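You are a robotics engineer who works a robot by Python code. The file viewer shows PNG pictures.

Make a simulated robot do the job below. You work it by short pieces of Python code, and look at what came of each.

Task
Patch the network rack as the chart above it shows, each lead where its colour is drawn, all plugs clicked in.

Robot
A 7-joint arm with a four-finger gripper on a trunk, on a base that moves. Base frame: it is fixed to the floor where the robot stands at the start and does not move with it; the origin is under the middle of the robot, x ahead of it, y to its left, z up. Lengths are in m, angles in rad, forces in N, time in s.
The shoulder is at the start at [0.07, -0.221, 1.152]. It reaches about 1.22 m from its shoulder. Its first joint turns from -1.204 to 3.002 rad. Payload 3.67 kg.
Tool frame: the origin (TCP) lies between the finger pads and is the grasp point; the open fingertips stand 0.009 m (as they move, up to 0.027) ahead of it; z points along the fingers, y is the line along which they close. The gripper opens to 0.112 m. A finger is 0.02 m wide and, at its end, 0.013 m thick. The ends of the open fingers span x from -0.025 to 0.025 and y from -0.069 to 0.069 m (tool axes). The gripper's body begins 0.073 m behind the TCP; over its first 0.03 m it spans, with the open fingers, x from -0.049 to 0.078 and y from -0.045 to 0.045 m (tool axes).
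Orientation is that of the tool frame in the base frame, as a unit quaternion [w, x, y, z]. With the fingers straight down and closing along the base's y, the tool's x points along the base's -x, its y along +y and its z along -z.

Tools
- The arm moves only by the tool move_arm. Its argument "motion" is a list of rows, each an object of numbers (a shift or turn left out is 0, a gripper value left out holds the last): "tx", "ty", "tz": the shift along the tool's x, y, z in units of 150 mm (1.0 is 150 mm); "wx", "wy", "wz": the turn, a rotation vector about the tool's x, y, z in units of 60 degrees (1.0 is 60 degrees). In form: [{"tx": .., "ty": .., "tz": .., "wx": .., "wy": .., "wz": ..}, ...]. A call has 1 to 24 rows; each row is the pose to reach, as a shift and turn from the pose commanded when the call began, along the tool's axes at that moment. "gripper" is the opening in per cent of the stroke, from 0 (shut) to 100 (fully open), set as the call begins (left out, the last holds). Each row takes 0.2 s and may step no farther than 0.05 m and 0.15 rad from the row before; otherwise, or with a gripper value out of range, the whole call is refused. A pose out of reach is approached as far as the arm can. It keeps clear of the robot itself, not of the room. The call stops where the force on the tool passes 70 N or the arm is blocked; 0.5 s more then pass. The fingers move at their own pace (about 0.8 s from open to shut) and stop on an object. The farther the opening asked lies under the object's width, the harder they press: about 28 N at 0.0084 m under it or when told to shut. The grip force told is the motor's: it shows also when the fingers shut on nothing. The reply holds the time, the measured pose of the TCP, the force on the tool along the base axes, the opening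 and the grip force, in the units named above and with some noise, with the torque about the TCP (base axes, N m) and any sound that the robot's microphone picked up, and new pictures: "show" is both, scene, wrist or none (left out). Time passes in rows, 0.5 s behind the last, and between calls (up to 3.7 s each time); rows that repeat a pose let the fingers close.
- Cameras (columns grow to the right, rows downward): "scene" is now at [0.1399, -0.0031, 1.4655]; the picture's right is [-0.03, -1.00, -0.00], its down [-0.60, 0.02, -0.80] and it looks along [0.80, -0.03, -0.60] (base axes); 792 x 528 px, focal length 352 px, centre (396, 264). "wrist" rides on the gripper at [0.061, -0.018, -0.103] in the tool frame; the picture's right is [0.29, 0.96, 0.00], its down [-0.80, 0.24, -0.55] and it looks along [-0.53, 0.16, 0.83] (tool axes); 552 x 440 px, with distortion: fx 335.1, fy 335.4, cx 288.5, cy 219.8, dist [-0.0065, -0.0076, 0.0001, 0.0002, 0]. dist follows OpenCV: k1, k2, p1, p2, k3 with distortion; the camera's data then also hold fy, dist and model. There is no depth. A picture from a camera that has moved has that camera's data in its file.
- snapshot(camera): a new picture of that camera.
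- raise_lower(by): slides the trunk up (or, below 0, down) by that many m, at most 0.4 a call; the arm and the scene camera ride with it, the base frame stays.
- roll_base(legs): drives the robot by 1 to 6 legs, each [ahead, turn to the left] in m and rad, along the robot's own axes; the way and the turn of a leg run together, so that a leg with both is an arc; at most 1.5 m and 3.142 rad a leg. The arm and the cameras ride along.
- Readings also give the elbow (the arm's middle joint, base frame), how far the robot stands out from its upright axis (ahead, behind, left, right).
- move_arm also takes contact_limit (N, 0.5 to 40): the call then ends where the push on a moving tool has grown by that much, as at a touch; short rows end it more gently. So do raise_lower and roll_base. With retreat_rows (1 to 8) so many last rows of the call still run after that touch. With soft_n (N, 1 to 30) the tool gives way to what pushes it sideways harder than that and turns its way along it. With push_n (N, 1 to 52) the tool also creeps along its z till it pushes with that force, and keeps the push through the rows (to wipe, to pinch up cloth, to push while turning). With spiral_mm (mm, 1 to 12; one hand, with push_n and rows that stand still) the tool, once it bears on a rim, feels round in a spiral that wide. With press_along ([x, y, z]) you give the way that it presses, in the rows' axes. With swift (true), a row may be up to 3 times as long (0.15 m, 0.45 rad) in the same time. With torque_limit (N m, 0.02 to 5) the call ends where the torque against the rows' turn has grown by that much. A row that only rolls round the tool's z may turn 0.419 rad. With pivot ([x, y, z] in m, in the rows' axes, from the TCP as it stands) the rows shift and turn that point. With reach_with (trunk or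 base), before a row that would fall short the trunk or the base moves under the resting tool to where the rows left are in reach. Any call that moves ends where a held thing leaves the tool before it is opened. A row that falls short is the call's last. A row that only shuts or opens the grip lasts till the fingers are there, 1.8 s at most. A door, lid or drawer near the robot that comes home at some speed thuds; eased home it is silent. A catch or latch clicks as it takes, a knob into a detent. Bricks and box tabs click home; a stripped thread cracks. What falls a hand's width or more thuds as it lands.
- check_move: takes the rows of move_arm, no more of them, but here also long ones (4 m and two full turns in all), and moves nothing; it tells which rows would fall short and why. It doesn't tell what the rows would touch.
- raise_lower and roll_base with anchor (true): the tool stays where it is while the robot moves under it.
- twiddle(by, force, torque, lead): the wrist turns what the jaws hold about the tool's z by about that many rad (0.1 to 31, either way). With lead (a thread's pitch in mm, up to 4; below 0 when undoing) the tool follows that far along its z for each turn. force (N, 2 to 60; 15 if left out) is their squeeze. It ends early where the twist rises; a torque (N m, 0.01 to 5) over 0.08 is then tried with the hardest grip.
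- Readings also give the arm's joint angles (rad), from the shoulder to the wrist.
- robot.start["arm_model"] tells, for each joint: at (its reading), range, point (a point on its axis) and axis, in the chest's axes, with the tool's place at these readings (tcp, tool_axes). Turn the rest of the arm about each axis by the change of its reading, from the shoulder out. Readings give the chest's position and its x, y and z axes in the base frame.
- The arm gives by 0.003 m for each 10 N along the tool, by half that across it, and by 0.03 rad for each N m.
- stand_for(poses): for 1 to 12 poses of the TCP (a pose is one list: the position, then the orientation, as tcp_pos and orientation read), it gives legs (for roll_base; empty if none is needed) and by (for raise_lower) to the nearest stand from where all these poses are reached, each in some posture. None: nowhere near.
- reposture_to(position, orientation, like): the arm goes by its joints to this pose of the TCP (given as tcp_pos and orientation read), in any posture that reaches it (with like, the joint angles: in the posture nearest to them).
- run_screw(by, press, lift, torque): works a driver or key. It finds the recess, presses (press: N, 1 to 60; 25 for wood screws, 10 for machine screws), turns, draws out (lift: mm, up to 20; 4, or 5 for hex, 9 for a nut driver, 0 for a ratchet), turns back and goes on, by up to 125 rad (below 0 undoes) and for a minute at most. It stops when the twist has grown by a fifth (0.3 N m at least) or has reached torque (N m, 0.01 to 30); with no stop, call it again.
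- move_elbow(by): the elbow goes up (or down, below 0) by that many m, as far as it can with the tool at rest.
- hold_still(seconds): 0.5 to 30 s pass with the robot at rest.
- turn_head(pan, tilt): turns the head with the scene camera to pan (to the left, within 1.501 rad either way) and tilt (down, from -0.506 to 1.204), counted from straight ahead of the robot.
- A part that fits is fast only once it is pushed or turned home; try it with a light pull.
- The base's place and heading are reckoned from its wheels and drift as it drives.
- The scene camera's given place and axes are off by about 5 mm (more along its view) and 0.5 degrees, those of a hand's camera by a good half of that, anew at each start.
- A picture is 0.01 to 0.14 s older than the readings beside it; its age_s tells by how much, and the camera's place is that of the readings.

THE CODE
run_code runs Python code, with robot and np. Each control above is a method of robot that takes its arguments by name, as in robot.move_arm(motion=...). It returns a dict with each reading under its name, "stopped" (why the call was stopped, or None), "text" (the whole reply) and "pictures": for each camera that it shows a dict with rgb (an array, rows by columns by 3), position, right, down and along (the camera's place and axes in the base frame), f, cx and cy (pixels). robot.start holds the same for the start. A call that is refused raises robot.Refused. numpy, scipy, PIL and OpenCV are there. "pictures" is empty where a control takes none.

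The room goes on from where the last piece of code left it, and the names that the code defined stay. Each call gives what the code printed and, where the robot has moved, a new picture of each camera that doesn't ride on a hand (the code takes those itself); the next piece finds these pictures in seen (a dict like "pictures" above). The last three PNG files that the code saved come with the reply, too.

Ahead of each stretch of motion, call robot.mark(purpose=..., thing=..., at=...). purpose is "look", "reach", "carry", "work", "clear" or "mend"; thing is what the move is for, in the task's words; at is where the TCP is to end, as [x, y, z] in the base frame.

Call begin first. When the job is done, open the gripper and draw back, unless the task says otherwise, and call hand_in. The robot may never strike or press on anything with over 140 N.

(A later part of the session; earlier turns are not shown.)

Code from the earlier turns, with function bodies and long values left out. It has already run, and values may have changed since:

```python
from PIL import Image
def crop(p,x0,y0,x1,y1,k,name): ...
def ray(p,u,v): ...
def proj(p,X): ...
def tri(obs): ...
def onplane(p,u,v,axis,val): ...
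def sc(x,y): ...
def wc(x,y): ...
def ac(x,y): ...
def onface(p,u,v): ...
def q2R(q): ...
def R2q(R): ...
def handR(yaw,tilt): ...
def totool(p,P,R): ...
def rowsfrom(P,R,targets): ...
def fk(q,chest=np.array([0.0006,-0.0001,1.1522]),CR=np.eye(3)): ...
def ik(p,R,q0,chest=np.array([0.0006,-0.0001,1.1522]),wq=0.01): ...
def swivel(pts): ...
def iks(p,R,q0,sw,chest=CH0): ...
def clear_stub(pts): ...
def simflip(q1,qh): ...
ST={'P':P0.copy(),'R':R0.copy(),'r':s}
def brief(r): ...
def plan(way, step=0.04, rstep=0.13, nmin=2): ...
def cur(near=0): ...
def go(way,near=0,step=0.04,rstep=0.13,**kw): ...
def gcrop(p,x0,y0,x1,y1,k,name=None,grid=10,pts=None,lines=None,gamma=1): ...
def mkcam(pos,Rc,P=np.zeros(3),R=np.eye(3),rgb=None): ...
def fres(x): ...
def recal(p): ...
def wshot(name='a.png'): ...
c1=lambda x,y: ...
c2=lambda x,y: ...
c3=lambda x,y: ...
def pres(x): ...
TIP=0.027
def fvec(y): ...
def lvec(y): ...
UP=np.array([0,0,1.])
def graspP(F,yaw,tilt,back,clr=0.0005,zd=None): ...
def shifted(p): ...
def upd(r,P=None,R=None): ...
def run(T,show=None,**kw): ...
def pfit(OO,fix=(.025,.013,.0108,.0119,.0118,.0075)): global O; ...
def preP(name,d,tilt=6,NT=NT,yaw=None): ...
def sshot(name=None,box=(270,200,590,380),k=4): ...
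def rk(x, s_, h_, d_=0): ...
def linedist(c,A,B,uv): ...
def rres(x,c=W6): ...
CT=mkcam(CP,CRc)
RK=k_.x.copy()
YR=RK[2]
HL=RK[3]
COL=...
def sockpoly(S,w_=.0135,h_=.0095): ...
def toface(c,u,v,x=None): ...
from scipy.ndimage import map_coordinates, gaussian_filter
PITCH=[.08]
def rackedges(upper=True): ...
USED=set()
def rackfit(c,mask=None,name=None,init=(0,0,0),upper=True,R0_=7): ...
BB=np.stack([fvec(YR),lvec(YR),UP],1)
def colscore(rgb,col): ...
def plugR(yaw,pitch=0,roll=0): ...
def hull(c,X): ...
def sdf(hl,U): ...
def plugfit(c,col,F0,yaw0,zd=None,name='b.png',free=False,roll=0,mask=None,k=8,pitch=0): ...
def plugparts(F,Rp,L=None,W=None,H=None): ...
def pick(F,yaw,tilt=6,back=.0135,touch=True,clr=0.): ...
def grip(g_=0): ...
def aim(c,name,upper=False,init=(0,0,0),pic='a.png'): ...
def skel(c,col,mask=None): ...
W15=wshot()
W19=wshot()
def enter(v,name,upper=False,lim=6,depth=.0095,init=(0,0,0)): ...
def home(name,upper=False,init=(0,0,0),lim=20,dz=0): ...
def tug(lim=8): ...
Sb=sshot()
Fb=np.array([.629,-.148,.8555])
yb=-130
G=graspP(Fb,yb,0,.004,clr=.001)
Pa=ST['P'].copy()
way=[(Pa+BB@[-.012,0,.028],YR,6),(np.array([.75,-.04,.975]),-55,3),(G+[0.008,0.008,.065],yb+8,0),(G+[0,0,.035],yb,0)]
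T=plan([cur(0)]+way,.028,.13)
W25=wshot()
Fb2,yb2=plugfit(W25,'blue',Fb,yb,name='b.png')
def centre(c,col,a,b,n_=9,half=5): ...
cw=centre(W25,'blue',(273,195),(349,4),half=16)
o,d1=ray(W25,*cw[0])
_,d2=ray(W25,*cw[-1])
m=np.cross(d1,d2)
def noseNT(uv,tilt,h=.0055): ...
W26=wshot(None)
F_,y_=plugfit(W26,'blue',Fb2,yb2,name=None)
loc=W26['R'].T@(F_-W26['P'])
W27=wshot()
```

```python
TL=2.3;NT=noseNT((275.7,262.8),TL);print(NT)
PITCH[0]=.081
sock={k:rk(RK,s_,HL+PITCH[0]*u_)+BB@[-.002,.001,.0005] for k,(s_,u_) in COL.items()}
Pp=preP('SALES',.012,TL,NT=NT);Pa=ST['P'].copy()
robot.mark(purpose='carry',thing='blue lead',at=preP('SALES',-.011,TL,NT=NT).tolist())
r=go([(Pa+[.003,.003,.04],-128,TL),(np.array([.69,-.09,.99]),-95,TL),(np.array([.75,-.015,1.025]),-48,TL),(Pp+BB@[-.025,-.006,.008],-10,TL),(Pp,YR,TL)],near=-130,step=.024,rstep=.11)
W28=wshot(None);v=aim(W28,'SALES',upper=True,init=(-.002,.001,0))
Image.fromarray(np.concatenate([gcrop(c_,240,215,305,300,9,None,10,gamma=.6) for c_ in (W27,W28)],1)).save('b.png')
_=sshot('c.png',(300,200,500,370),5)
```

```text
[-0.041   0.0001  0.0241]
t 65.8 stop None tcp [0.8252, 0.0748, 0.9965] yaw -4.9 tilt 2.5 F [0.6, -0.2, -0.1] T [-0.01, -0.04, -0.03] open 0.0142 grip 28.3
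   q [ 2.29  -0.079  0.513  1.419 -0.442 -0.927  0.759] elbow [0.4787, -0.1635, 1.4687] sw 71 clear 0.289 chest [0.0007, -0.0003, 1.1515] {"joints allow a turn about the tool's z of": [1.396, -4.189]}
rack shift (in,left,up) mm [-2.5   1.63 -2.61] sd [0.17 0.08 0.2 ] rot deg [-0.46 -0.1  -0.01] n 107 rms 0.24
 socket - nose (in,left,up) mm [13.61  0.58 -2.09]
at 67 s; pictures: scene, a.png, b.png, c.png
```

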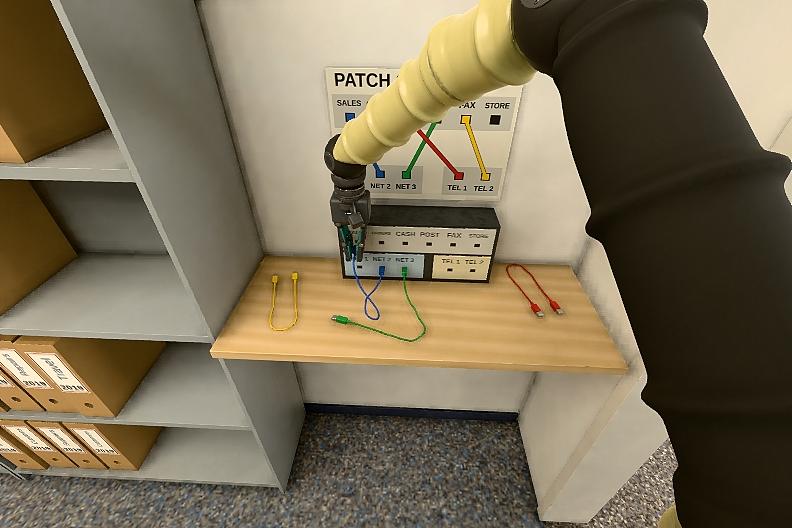

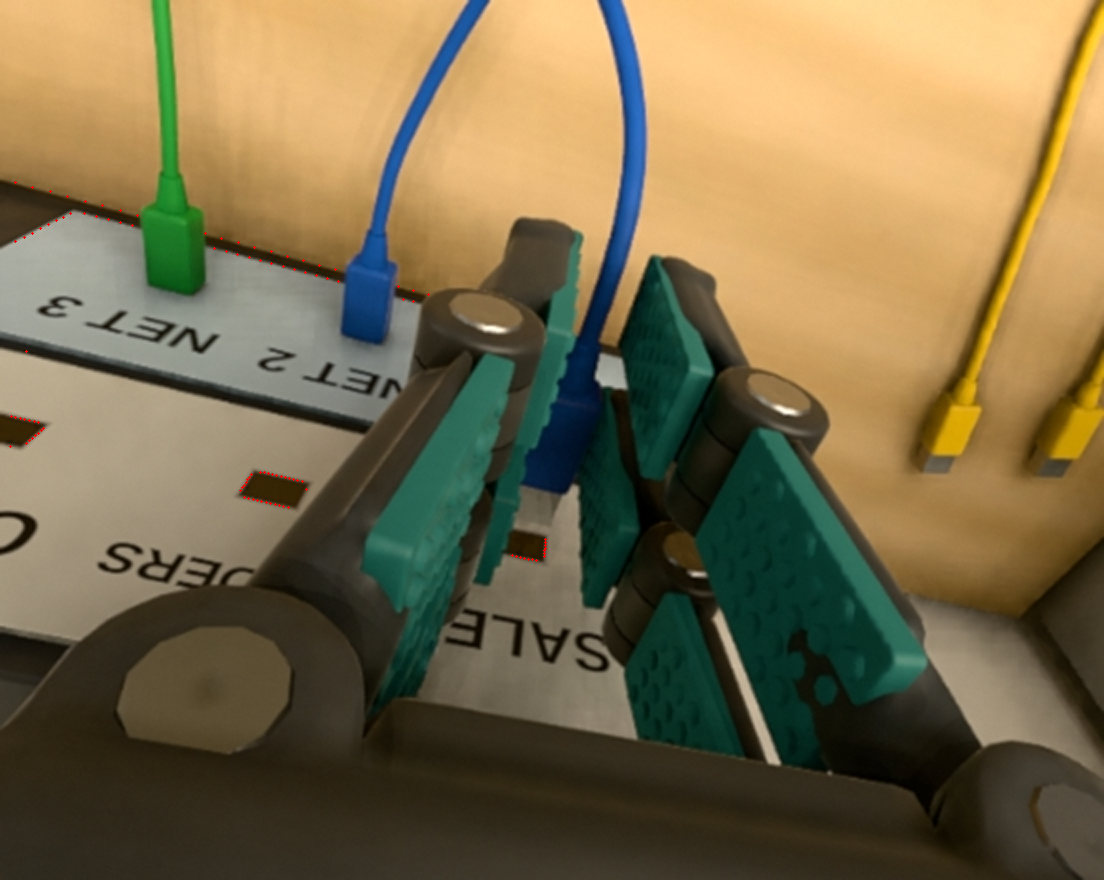

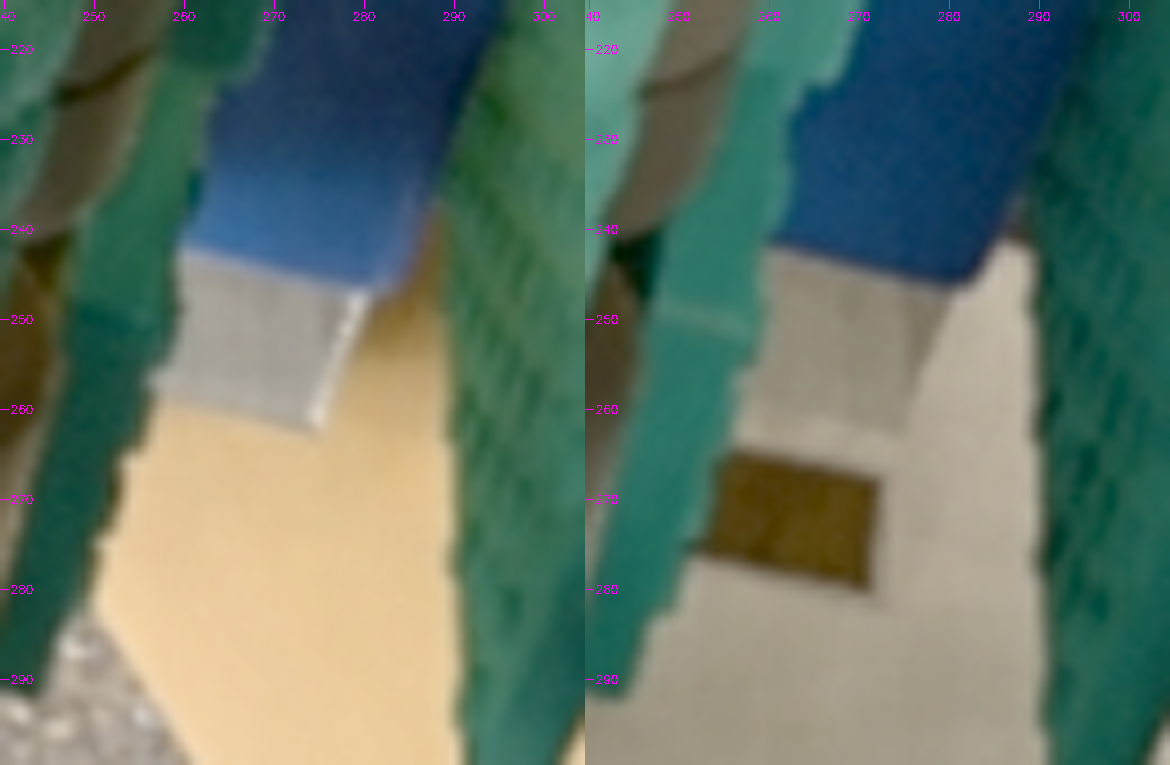

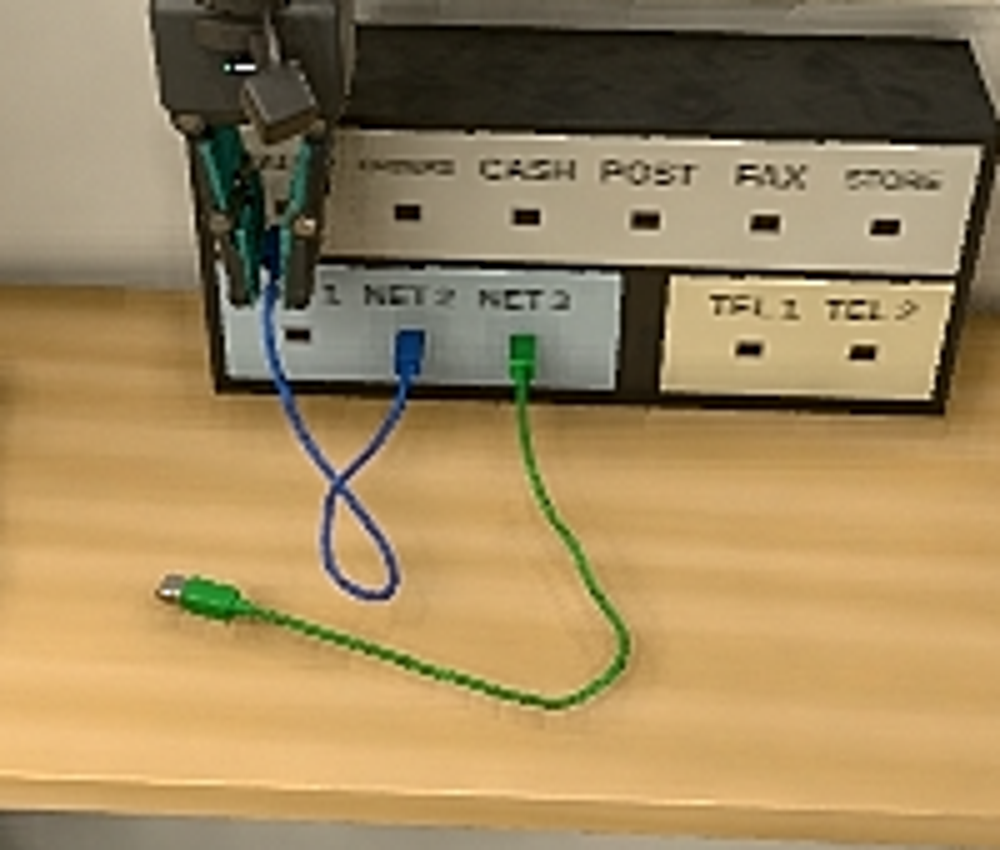

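```python
for pt in (.078,.079,.080,.081,.082,.083,.084,.085):
    PITCH[0]=pt;print(pt);aim(W28,'SALES',upper=True,init=(-.002,.001,-.002),pic=None)
for pt in (.078,.080,.082,.084):
    PITCH[0]=pt;print(pt);rackfit(W19,upper=True)
```

```text
0.078
rack shift (in,left,up) mm [-2.61  1.68  0.72] sd [0.19 0.09 0.21] rot deg [-0.25  0.35  0.03] n 106 rms 0.23
 socket - nose (in,left,up) mm [13.5   0.63 -1.76]
0.079
rack shift (in,left,up) mm [-2.65  1.7  -0.3 ] sd [0.18 0.09 0.2 ] rot deg [-0.31  0.14  0.01] n 107 rms 0.22
 socket - nose (in,left,up) mm [13.47  0.65 -1.78]
0.08
rack shift (in,left,up) mm [-2.6   1.65 -1.45] sd [0.17 0.08 0.19] rot deg [-0.39  0.01 -0.  ] n 109 rms 0.23
 socket - nose (in,left,up) mm [13.52  0.6  -1.93]
0.081
rack shift (in,left,up) mm [-2.5   1.63 -2.62] sd [0.17 0.08 0.2 ] rot deg [-0.48 -0.09 -0.01] n 108 rms 0.22
 socket - nose (in,left,up) mm [13.61  0.58 -2.1 ]
0.082
rack shift (in,left,up) mm [-2.48  1.63 -3.66] sd [0.18 0.09 0.2 ] rot deg [-0.5  -0.29 -0.02] n 109 rms 0.26
 socket - nose (in,left,up) mm [13.63  0.58 -2.14]
0.083
rack shift (in,left,up) mm [-2.44  1.63 -4.77] sd [0.21 0.09 0.23] rot deg [-0.56 -0.54 -0.05] n 111 rms 0.29
 socket - nose (in,left,up) mm [13.67  0.58 -2.25]
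0.084
rack shift (in,left,up) mm [-2.47  1.59 -5.67] sd [0.22 0.09 0.24] rot deg [-0.34 -0.88  0.06] n 101 rms 0.20
 socket - nose (in,left,up) mm [13.64  0.54 -2.15]
0.085
rack shift (in,left,up) mm [-2.38  1.58 -6.76] sd [0.21 0.09 0.23] rot deg [-0.33 -1.12  0.05] n 101 rms 0.18
 socket - nose (in,left,up) mm [13.74  0.52 -2.24]
0.078
rack shift (in,left,up) mm [-1.61  1.69  3.13] sd [0.58 0.23 0.48] rot deg [ 0.01  0.28 -0.  ] n 109 rms 0.23
0.08
rack shift (in,left,up) mm [-1.32  1.9   0.33] sd [0.38 0.17 0.39] rot deg [ 0.   -0.01  0.01] n 109 rms 0.19
0.082
rack shift (in,left,up) mm [-1.43  1.98 -2.43] sd [0.54 0.2  0.45] rot deg [ 0.   -0.42  0.01] n 110 rms 0.18
0.084
rack shift (in,left,up) mm [-1.82  1.94 -4.92] sd [0.54 0.2  0.45] rot deg [-0.   -0.91  0.01] n 109 rms 0.17
at 67 s; pictures: none, as the robot has not moved
```

```python
PITCH[0]=.08
sock={k:rk(RK,s_,HL+PITCH[0]*u_)+BB@[-.002,.001,.0] for k,(s_,u_) in COL.items()}
v=aim(W28,'SALES',upper=True,init=(-.002,.001,-.001),pic=None)
robot.mark(purpose='work',thing='blue lead into SALES',at=(ST['P']+BB@[v[0]+.011,v[1],v[2]]).tolist())
def closein(v,d=.004):
    Pa=ST['P'].copy();Ra=ST['R'];return run([(Pa+BB@[(v[0]-d)*a,v[1]*b,v[2]*b],Ra) for a,b in((.35,.6),(.75,1),(1,1))])
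r=closein(v);W29=wshot(None);ini=(-.0026,.0016,-.0014);v=aim(W29,'SALES',upper=True,init=ini);ims=[W29]
if abs(v[1])<.002 and abs(v[2])<.002:
    v1,W30,r=enter(v,'SALES',upper=True,init=ini);ims.append(W30)
    if v1[0]<-.003:
        v2,W31,r=home('SALES',upper=True,init=ini);ims.append(W31)
Image.fromarray(np.concatenate([gcrop(c_,240,215,300,290,8,None,10,gamma=.6) for c_ in ims],1)).save('b.png')
```

```text
rack shift (in,left,up) mm [-2.61  1.67 -1.44] sd [0.17 0.08 0.19] rot deg [-0.4   0.01 -0.  ] n 108 rms 0.21
 socket - nose (in,left,up) mm [13.51  0.62 -1.92]
t 67.5 stop None tcp [0.8353, 0.0754, 0.9953] yaw -5.0 tilt 2.4 F [-1.0, 0.2, 0.0] T [0.01, 0.02, 0.01] open 0.0138 grip 27.9
   q [ 2.272 -0.082  0.51   1.389 -0.44  -0.937  0.749] elbow [0.4858, -0.1599, 1.4579] sw 71 clear 0.289 chest [0.0012, -0.0006, 1.1514] {"joints allow a turn about the tool's z of": [1.396, -4.189]}
rack shift (in,left,up) mm [-2.69  2.19  0.33] sd [0.22 0.13 0.25] rot deg [-0.27  0.03  0.  ] n 105 rms 0.24
 socket - nose (in,left,up) mm [ 3.46 -0.29  1.14]
t 70.7 stop stopped in row 8: the force on the tool changed by as much as was asked; the commanded pose now lies on the row's line, as far along as the tool got tcp [0.8454, 0.0737, 0.9966] yaw -4.9 tilt 2.4 F [0.9, 0.8, 1.3] T [0.03, -0.03, 0.04] open 0.0138 grip 28.1
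   q [ 2.26  -0.082  0.51   1.361 -0.436 -0.955  0.733] elbow [0.489, -0.1585, 1.4545] sw 71 clear 0.288 chest [0.0011, -0.0005, 1.1514] {"joints allow a turn about the tool's z of": [1.396, -4.014], 'stopped in row 8': "the force on the tool changed by as much as was asked; the commanded pose now lies on the row's line, as far along as the tool got"}
rack shift (in,left,up) mm [-0.91  1.36 -0.18] sd [0.26 0.15 0.36] rot deg [-0.21 -0.02 -0.  ] n 96 rms 0.27
 socket - nose (in,left,up) mm [-4.97 -0.38 -0.68]
t 73.2 stop stopped in row 10: the force on the tool changed by as much as was asked; the commanded pose now lies on the row's line, as far along as the tool got tcp [0.8511, 0.0736, 0.9976] yaw -4.9 tilt 1.9 F [-4.5, 1.0, 2.5] T [-0.05, -0.08, 0.03] open 0.0138 grip 28.0
   q [ 2.25  -0.086  0.506  1.339 -0.431 -0.969  0.723] elbow [0.4932, -0.1602, 1.4489] sw 71 clear 0.290 chest [0.0007, -0.0006, 1.1515] {"joints allow a turn about the tool's z of": [1.396, -4.014], 'heard': 'snap', 'stopped in row 10': "the force on the tool changed by as much as was asked; the commanded pose now lies on the row's line, as far along as the tool got"}
rack shift (in,left,up) mm [-1.31  1.95  0.99] sd [0.3  0.2  0.39] rot deg [-0.05  0.05 -0.  ] n 96 rms 0.33
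 socket - nose (in,left,up) mm [-10.87  -0.17  -0.16]
at 73 s; pictures: scene, a.png, b.png
```

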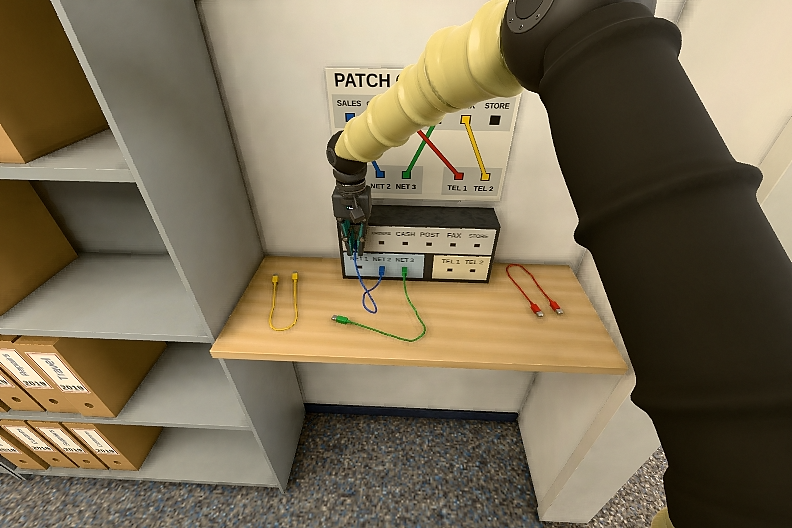

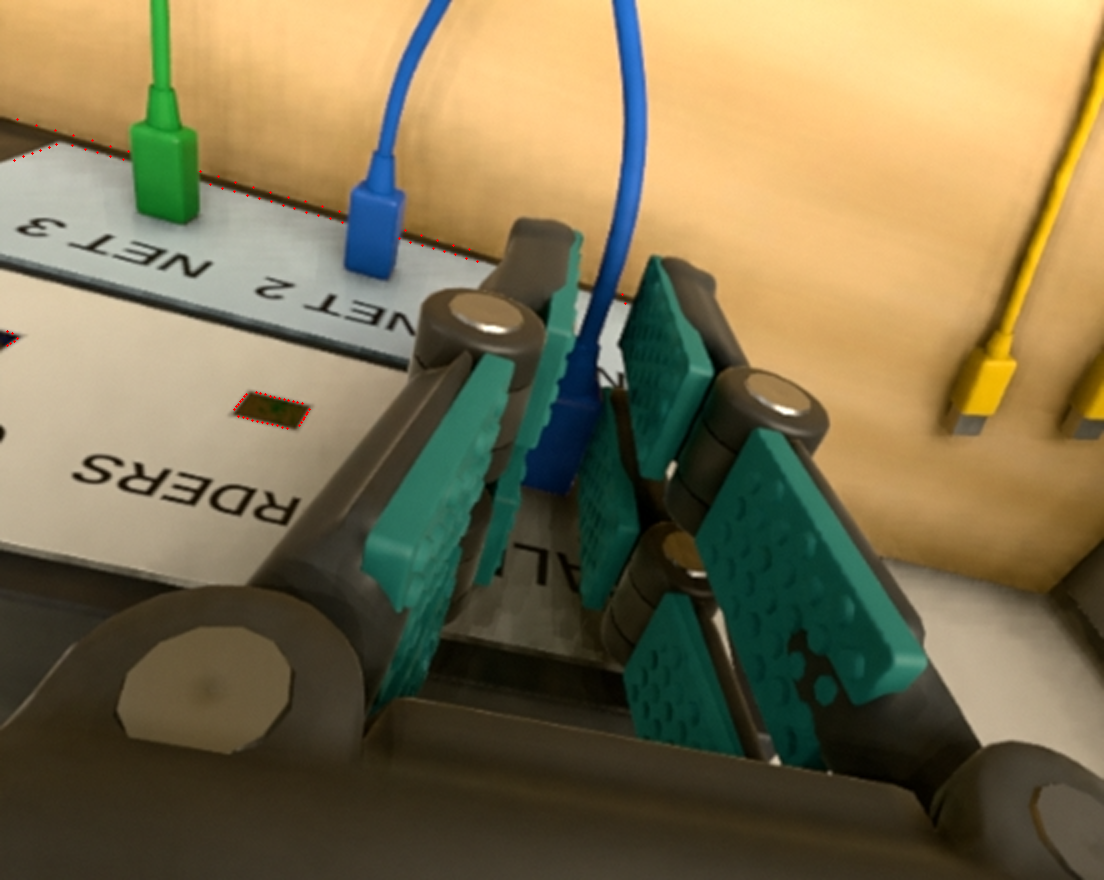

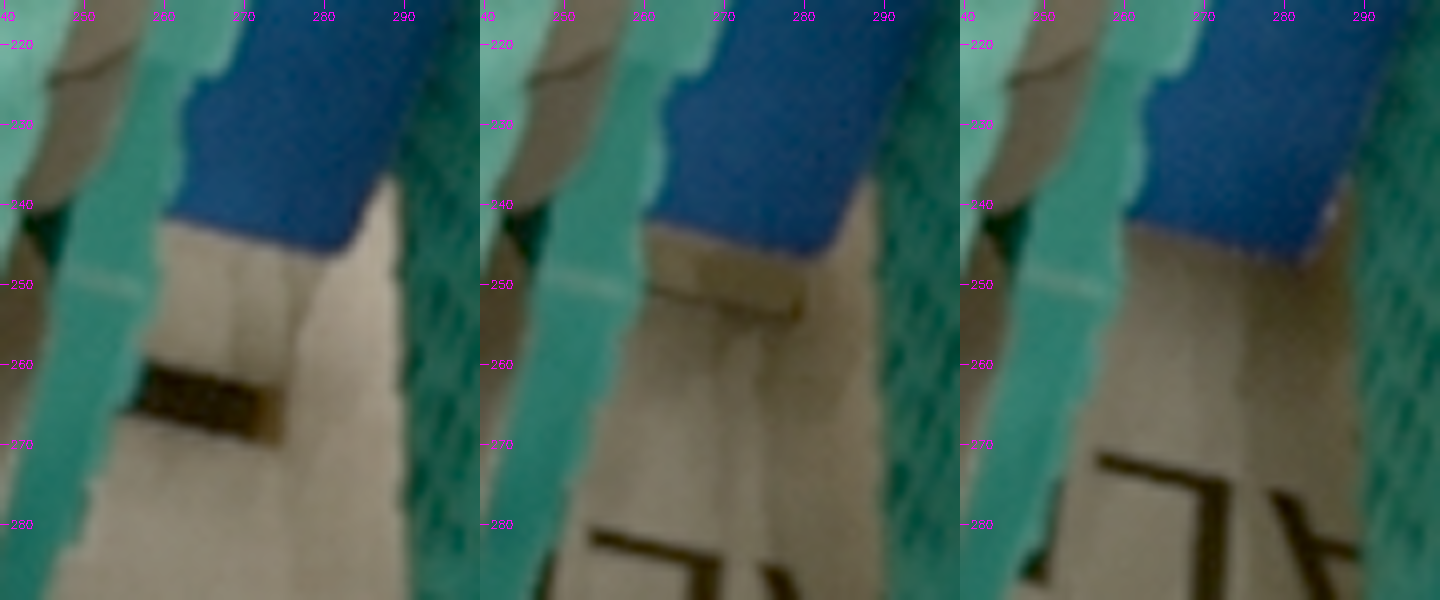

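```python
r=tug();USED.add('SALES')
Sb=sshot()
gcrop(Sb,320,255,440,350,9,'c.png',10)
print(onplane(Sb,341.3,319.7,2,.862),onplane(Sb,331.5,317,2,.862),onplane(Sb,370,328,2,.859))
for z in (.86,.88,.90,.92):print(z,onplane(Sb,371,313,2,z),onplane(Sb,363,303,2,z))
```

```text
t 75.3 stop stopped in row 8: the force on the tool changed by as much as was asked; the commanded pose now lies on the row's line, as far along as the tool got tcp [0.8506, 0.0734, 0.9971] yaw -4.8 tilt 2.7 F [2.7, -0.2, -2.7] T [0.0, 0.01, 0.04] open 0.0138 grip 27.6
   q [ 2.258 -0.086  0.503  1.353 -0.435 -0.949  0.726] elbow [0.4902, -0.1608, 1.4547] sw 71 clear 0.290 chest [0.0014, -0.0005, 1.1514] {"joints allow a turn about the tool's z of": [1.396, -4.014], 'stopped in row 8': "the force on the tool changed by as much as was asked; the commanded pose now lies on the row's line, as far along as the tool got"}
tug moved [-0.5 -0.2 -0.5] held
[0.7243 0.1059 0.862 ] [0.7339 0.1299 0.862 ] [0.6987 0.038  0.859 ]
0.86 [0.746  0.0368 0.86  ] [0.7815 0.0575 0.86  ]
0.88 [0.726  0.0354 0.88  ] [0.7603 0.0555 0.88  ]
0.9 [0.706  0.0341 0.9   ] [0.7391 0.0534 0.9   ]
0.92 [0.6859 0.0328 0.92  ] [0.7179 0.0514 0.92  ]
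at 75 s; pictures: scene, c.png
```

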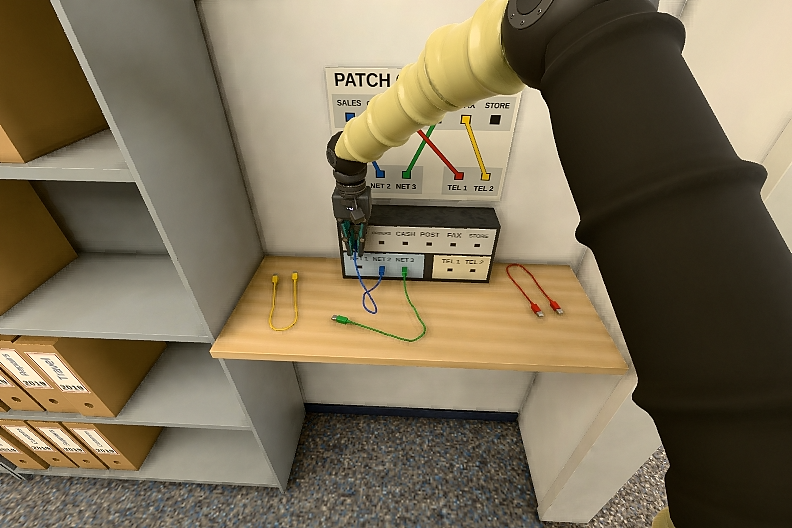

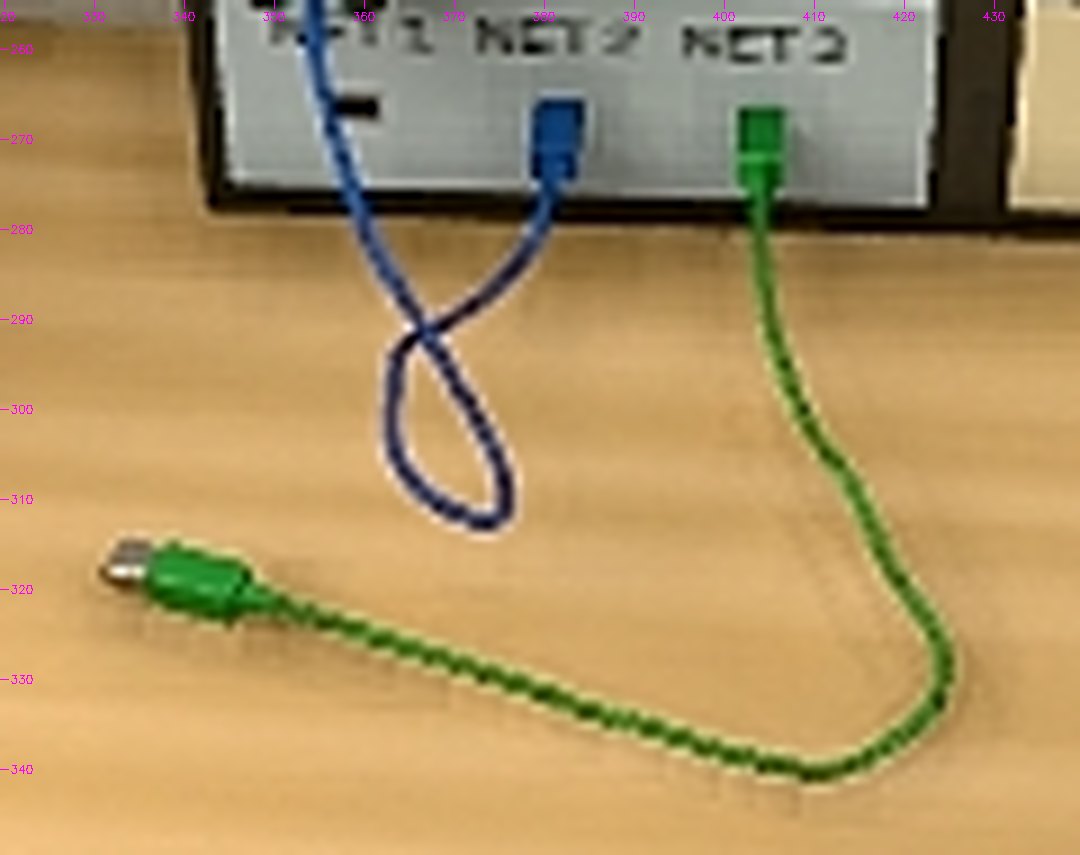

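```python
Fg=np.array([.729,.1176,.8555]);yg=69
G=graspP(Fg,yg,2,.005,clr=0);print(G)
Pa=ST['P'].copy()
way=[(Pa+BB@[-.012,0,.026],YR,2),(np.array([.775,.125,1.01]),30,2),(G+fvec(yg)*.03+[0,0,.07],yg-4,2),(G+fvec(yg)*.022+[0,0,.026],yg,2)]
robot.mark(purpose='clear',thing='blue lead',at=(Pa+BB@[-.012,0,.026]).tolist())
r=grip(24)
robot.mark(purpose='reach',thing='green lead, second plug',at=G.tolist())
r=go(way,step=.028,rstep=.13)
W32=wshot()
Fg2,yg2=plugfit(W32,'green',Fg,yg,name='b.png')
_=sshot('c.png',(300,200,500,370),5)
```

```text
[0.7179 0.0887 0.8779]
t 75.9 stop None tcp [0.8497, 0.073, 0.9967] yaw -4.8 tilt 2.6 F [0.9, 0.8, -0.4] T [0.0, 0.01, 0.02] open 0.0272 grip 0.0
   q [ 2.258 -0.086  0.503  1.354 -0.435 -0.949  0.726] elbow [0.4902, -0.1608, 1.4547] sw 71 clear 0.290 chest [0.0012, -0.0005, 1.1515] {'mean force': [0.82, 0.11, -0.46], "joints allow a turn about the tool's z of": [1.396, -4.014]}
t 79.3 stop None tcp [0.7248, 0.1091, 0.9042] yaw 69.0 tilt 1.7 F [0.2, -0.9, -0.4] T [0.02, 0.0, -0.02] open 0.0272 grip 0.1
   q [ 2.171  0.031  0.717  1.66  -0.82  -0.824 -0.15 ] elbow [0.5143, -0.2134, 1.4204] sw 56 clear 0.233 chest [0.0011, -0.0006, 1.1511] {"joints allow a turn about the tool's z of": [2.094, -2.967]}
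green front [0.7302 0.121  0.8555] yaw 68.6 rms 0.119
at 79 s; pictures: scene, a.png, b.png, c.png
```

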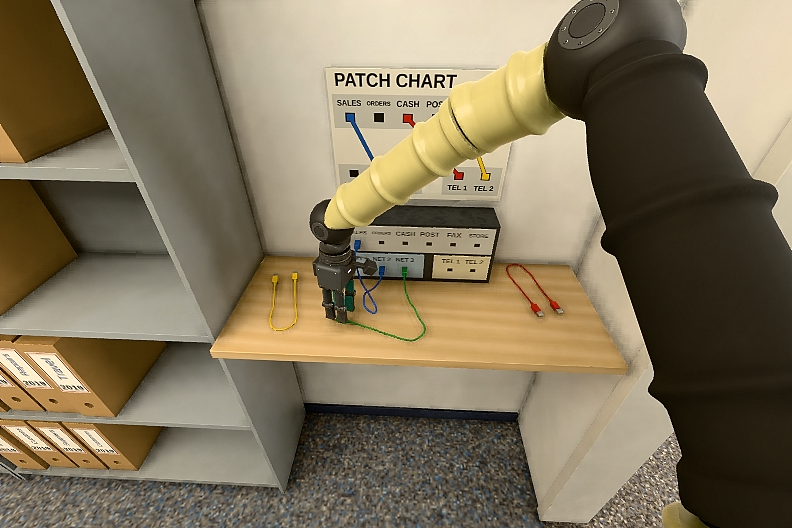

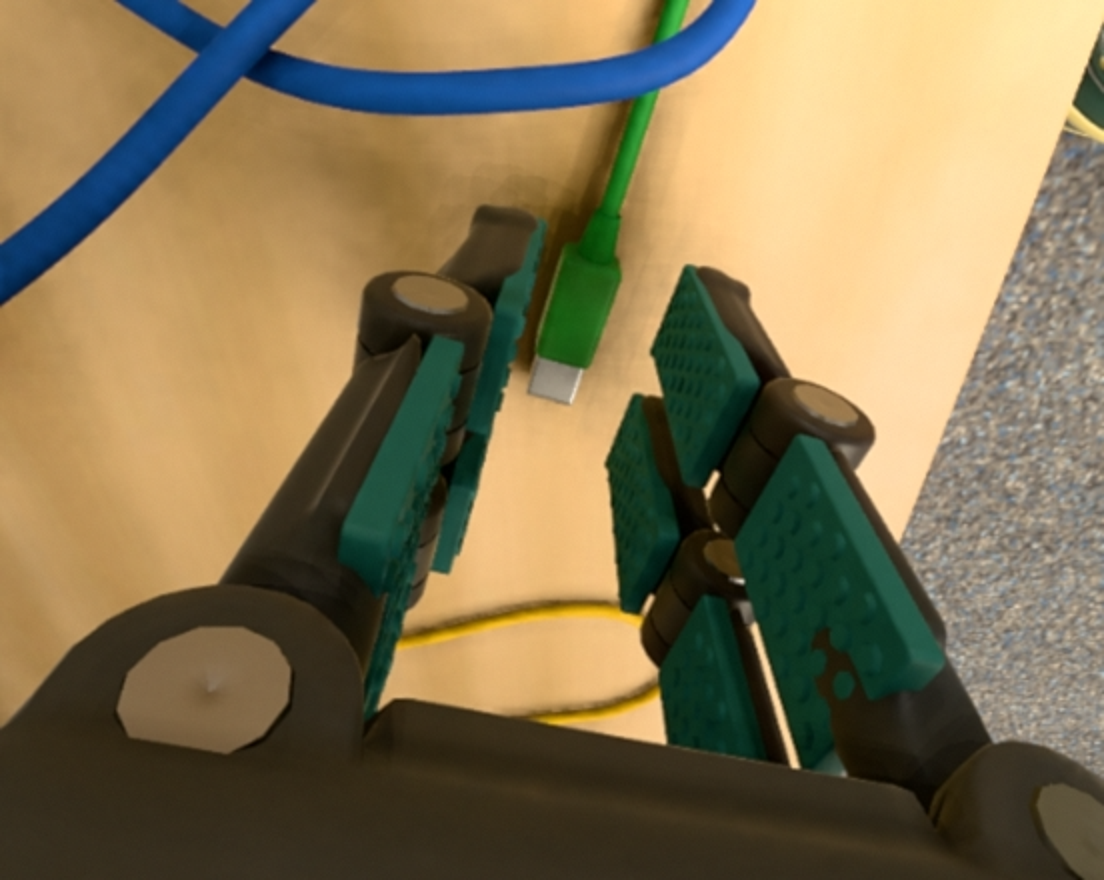

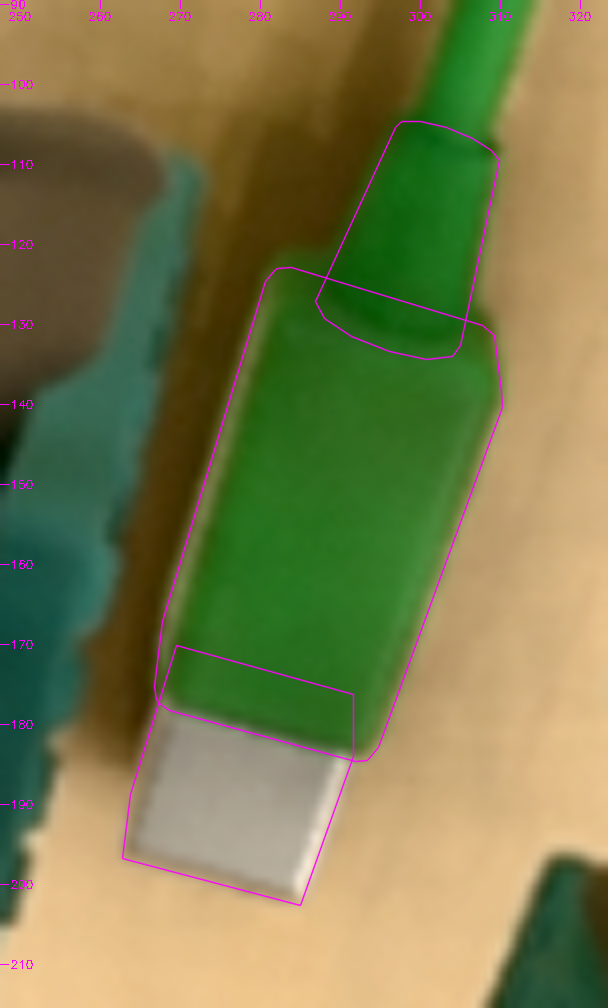

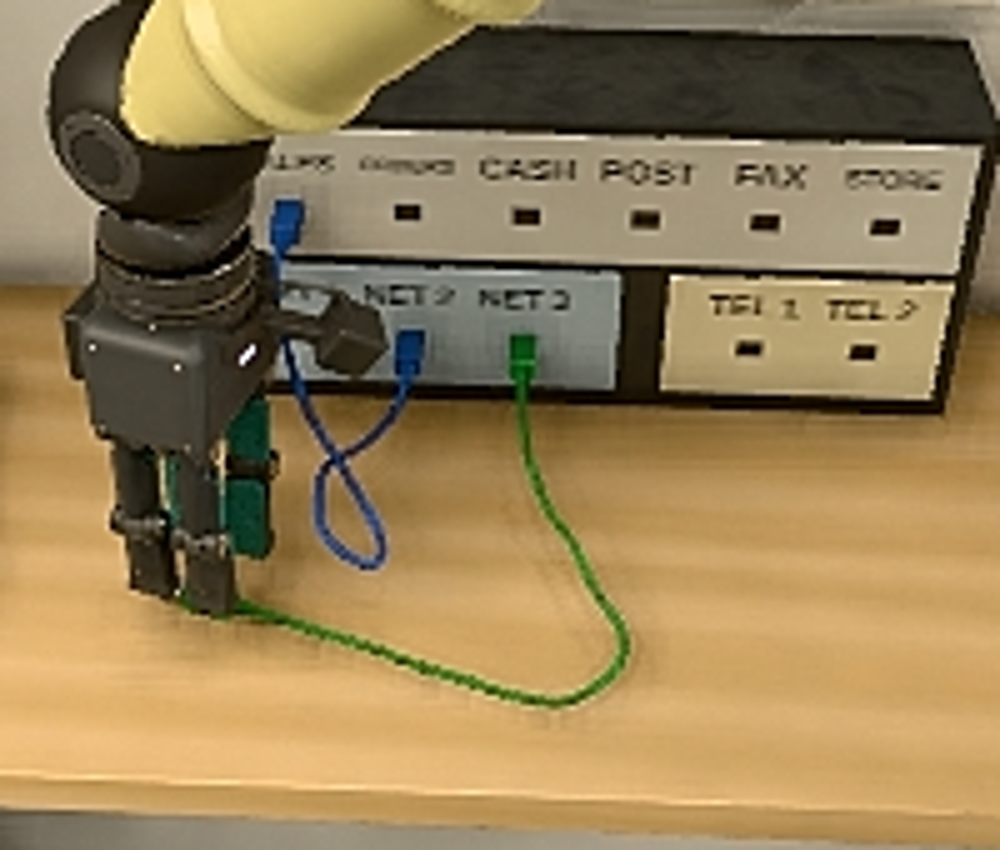

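```python
r=pick(Fg2,yg2,tilt=2,back=.005)
W33=wshot(None);F_,y_=plugfit(W33,'green',Fg2,yg2,name=None,mask=None)
loc=W33['R'].T@(F_-W33['P']);print('body front in tool',loc)
Image.fromarray(W33['rgb']).resize((1104,880)).save('c.png')
if abs(loc[0]+.0305)<.0028 and abs(loc[1])<.004:
    r=run([(ST['P']-UP*.0005,ST['R'])],gripper=0);W34=wshot()
    gcrop(W34,240,180,310,275,10,'b.png',10,gamma=.6)
```

```text
t 81.9 stop stopped in row 8: the force on the tool changed by as much as was asked; the commanded pose now lies on the row's line, as far along as the tool got tcp [0.7193, 0.0916, 0.8776] yaw 68.6 tilt 1.7 F [-0.3, -0.1, 0.8] T [-0.02, 0.05, -0.02] open 0.0272 grip 0.4
   q [ 2.162  0.035  0.679  1.695 -0.843 -0.766 -0.134] elbow [0.5188, -0.2153, 1.4171] sw 57 clear 0.229 chest [0.001, -0.0005, 1.1511] {"joints allow a turn about the tool's z of": [2.269, -3.142], 'stopped in row 8': "the force on the tool changed by as much as was asked; the commanded pose now lies on the row's line, as far along as the tool got"}
G [0.7189 0.0922 0.8779] off [ 0.4 -0.6 -0.3]
green front [0.7306 0.1194 0.8555] yaw 69.1 rms 0.140
body front in tool [-0.0293 -0.0003  0.023 ]
t 82.5 stop None tcp [0.7207, 0.0926, 0.8776] yaw 68.6 tilt 1.7 F [-0.3, 0.4, 0.3] T [0.04, -0.02, 0.0] open 0.014 grip 28.3
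   q [ 2.161  0.033  0.679  1.693 -0.843 -0.766 -0.134] elbow [0.5165, -0.2174, 1.4169] sw 57 clear 0.230 chest [0.001, -0.0006, 1.1511] {"joints allow a turn about the tool's z of": [2.269, -3.142]}
at 82 s; pictures: scene, c.png, a.png, b.png
```

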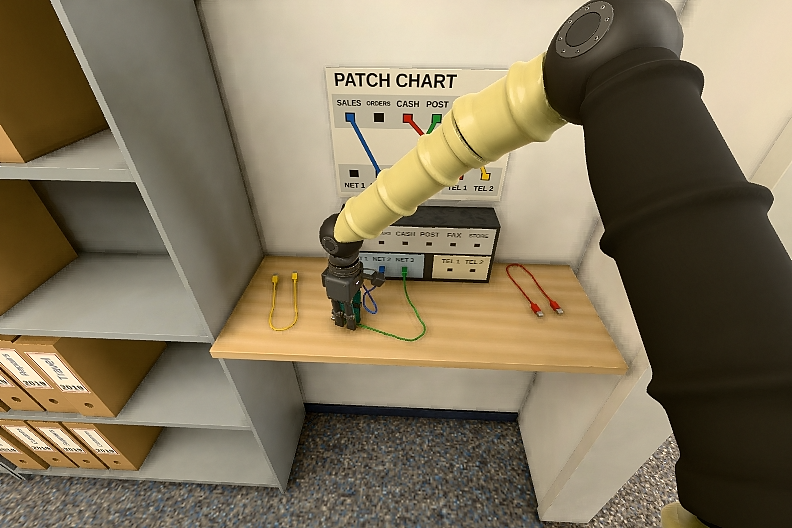

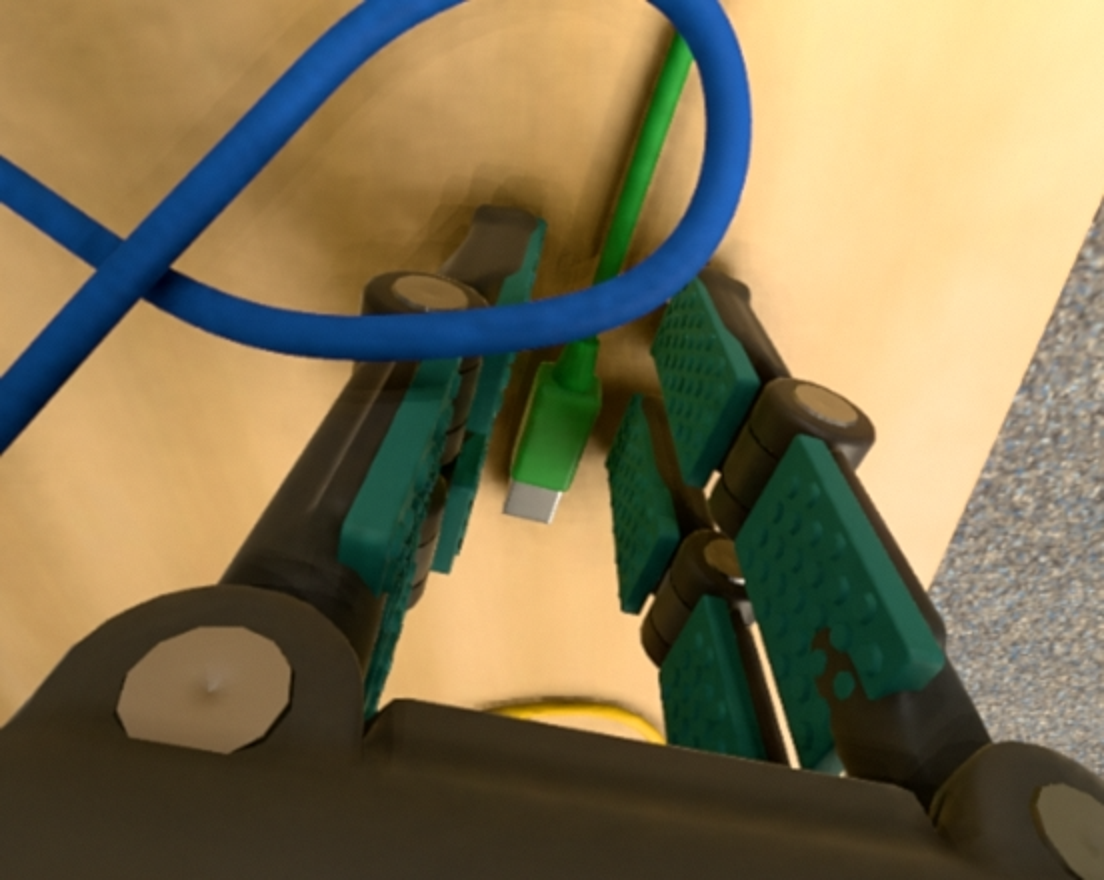

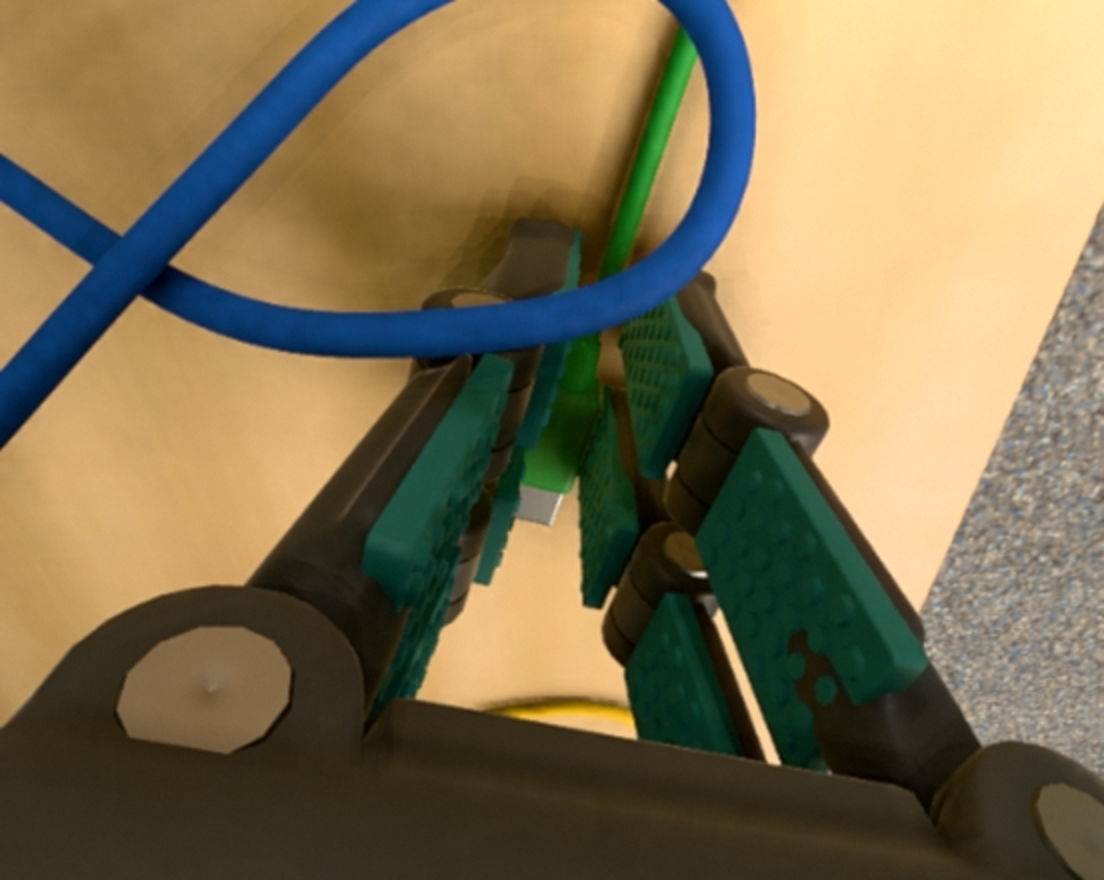

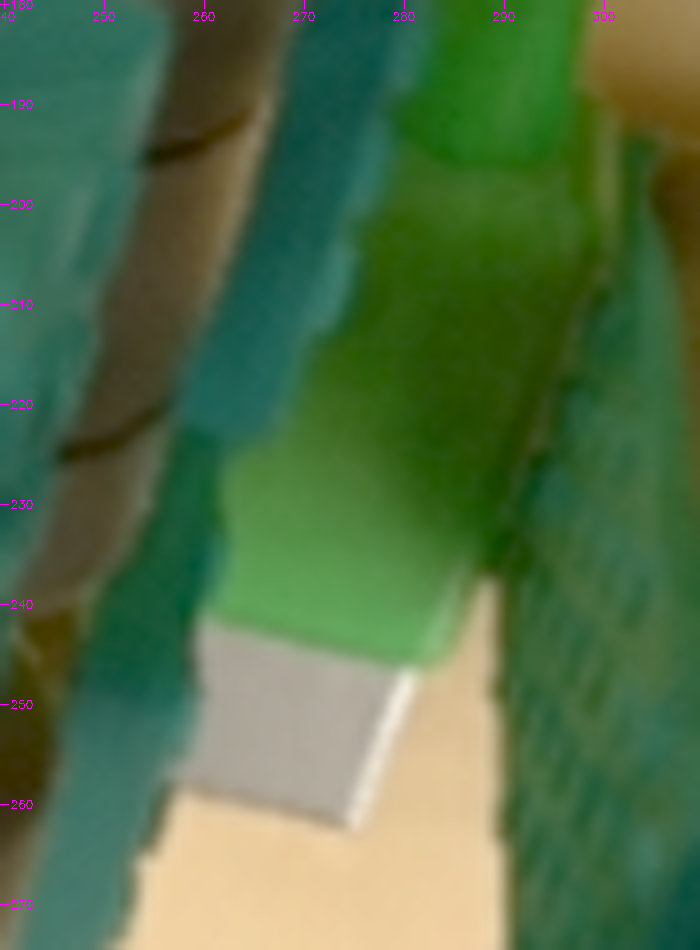

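```python
def simpath(T,q=None):
    q=np.array(ST['r']['joint angles']) if q is None else q;ch=np.array(ST['r']['chest position']);mc=9;me=0
    for p_,R_ in T:
        q,e_=ik(p_,R_,q,ch);pts=fk(q,ch)[2];mc=min(mc,clear_stub(pts));me=max(me,e_)
    print('sim: rows',len(T),'min clear %.3f'%mc,'max err %.4f'%me,'end q',np.round(q,2),'sw %.0f'%swivel(pts));return mc,q
TL=1.7;NT=noseNT((275.8,262.8),TL);print(NT)
Pp=preP('POST',.006,TL,NT=NT);Pa=ST['P'].copy()
way=[(Pa+[-.03,.008,.015],64,TL),(np.array([.64,.07,.915]),48,TL),(np.array([.65,-.02,.985]),25,TL),(np.array([.735,-.09,1.015]),2,TL),(Pp+BB@[-.025,0,.003],YR,TL),(Pp,YR,TL)]
mc,_=simpath(plan([cur(60)]+way,.024,.11))
assert mc>.06
robot.mark(purpose='carry',thing='green lead',at=preP('POST',-.011,TL,NT=NT).tolist())
r=go(way,near=60,step=.024,rstep=.11)
W35=wshot(None);v=aim(W35,'POST',upper=True,init=(-.002,.001,0))
Image.fromarray(np.concatenate([gcrop(c_,240,215,305,300,9,None,10,gamma=.6) for c_ in (W34,W35)],1)).save('b.png')
_=sshot('c.png',(320,200,520,370),5)
```

```text
[-0.0405  0.      0.0234]
sim: rows 19 min clear 0.187 max err 0.0000 end q [ 2.36  0.13  0.37  1.59 -0.47 -0.86  0.59] sw 70
t 86.7 stop None tcp [0.8187, -0.1061, 0.9954] yaw -4.6 tilt 1.7 F [0.3, 0.3, -0.7] T [0.03, 0.03, 0.04] open 0.0142 grip 28.2
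   q [ 2.365  0.129  0.368  1.59  -0.469 -0.853  0.576] elbow [0.459, -0.2744, 1.4974] sw 70 clear 0.187 chest [-0.0003, -0.0001, 1.15] {"joints allow a turn about the tool's z of": [2.269, -4.014]}
rack shift (in,left,up) mm [-1.4   1.86  0.15] sd [0.08 0.07 0.1 ] rot deg [0.08 0.27 0.17] n 290 rms 0.29
 socket - nose (in,left,up) mm [6.52 1.28 0.68]
at 87 s; pictures: scene, a.png, b.png, c.png
```

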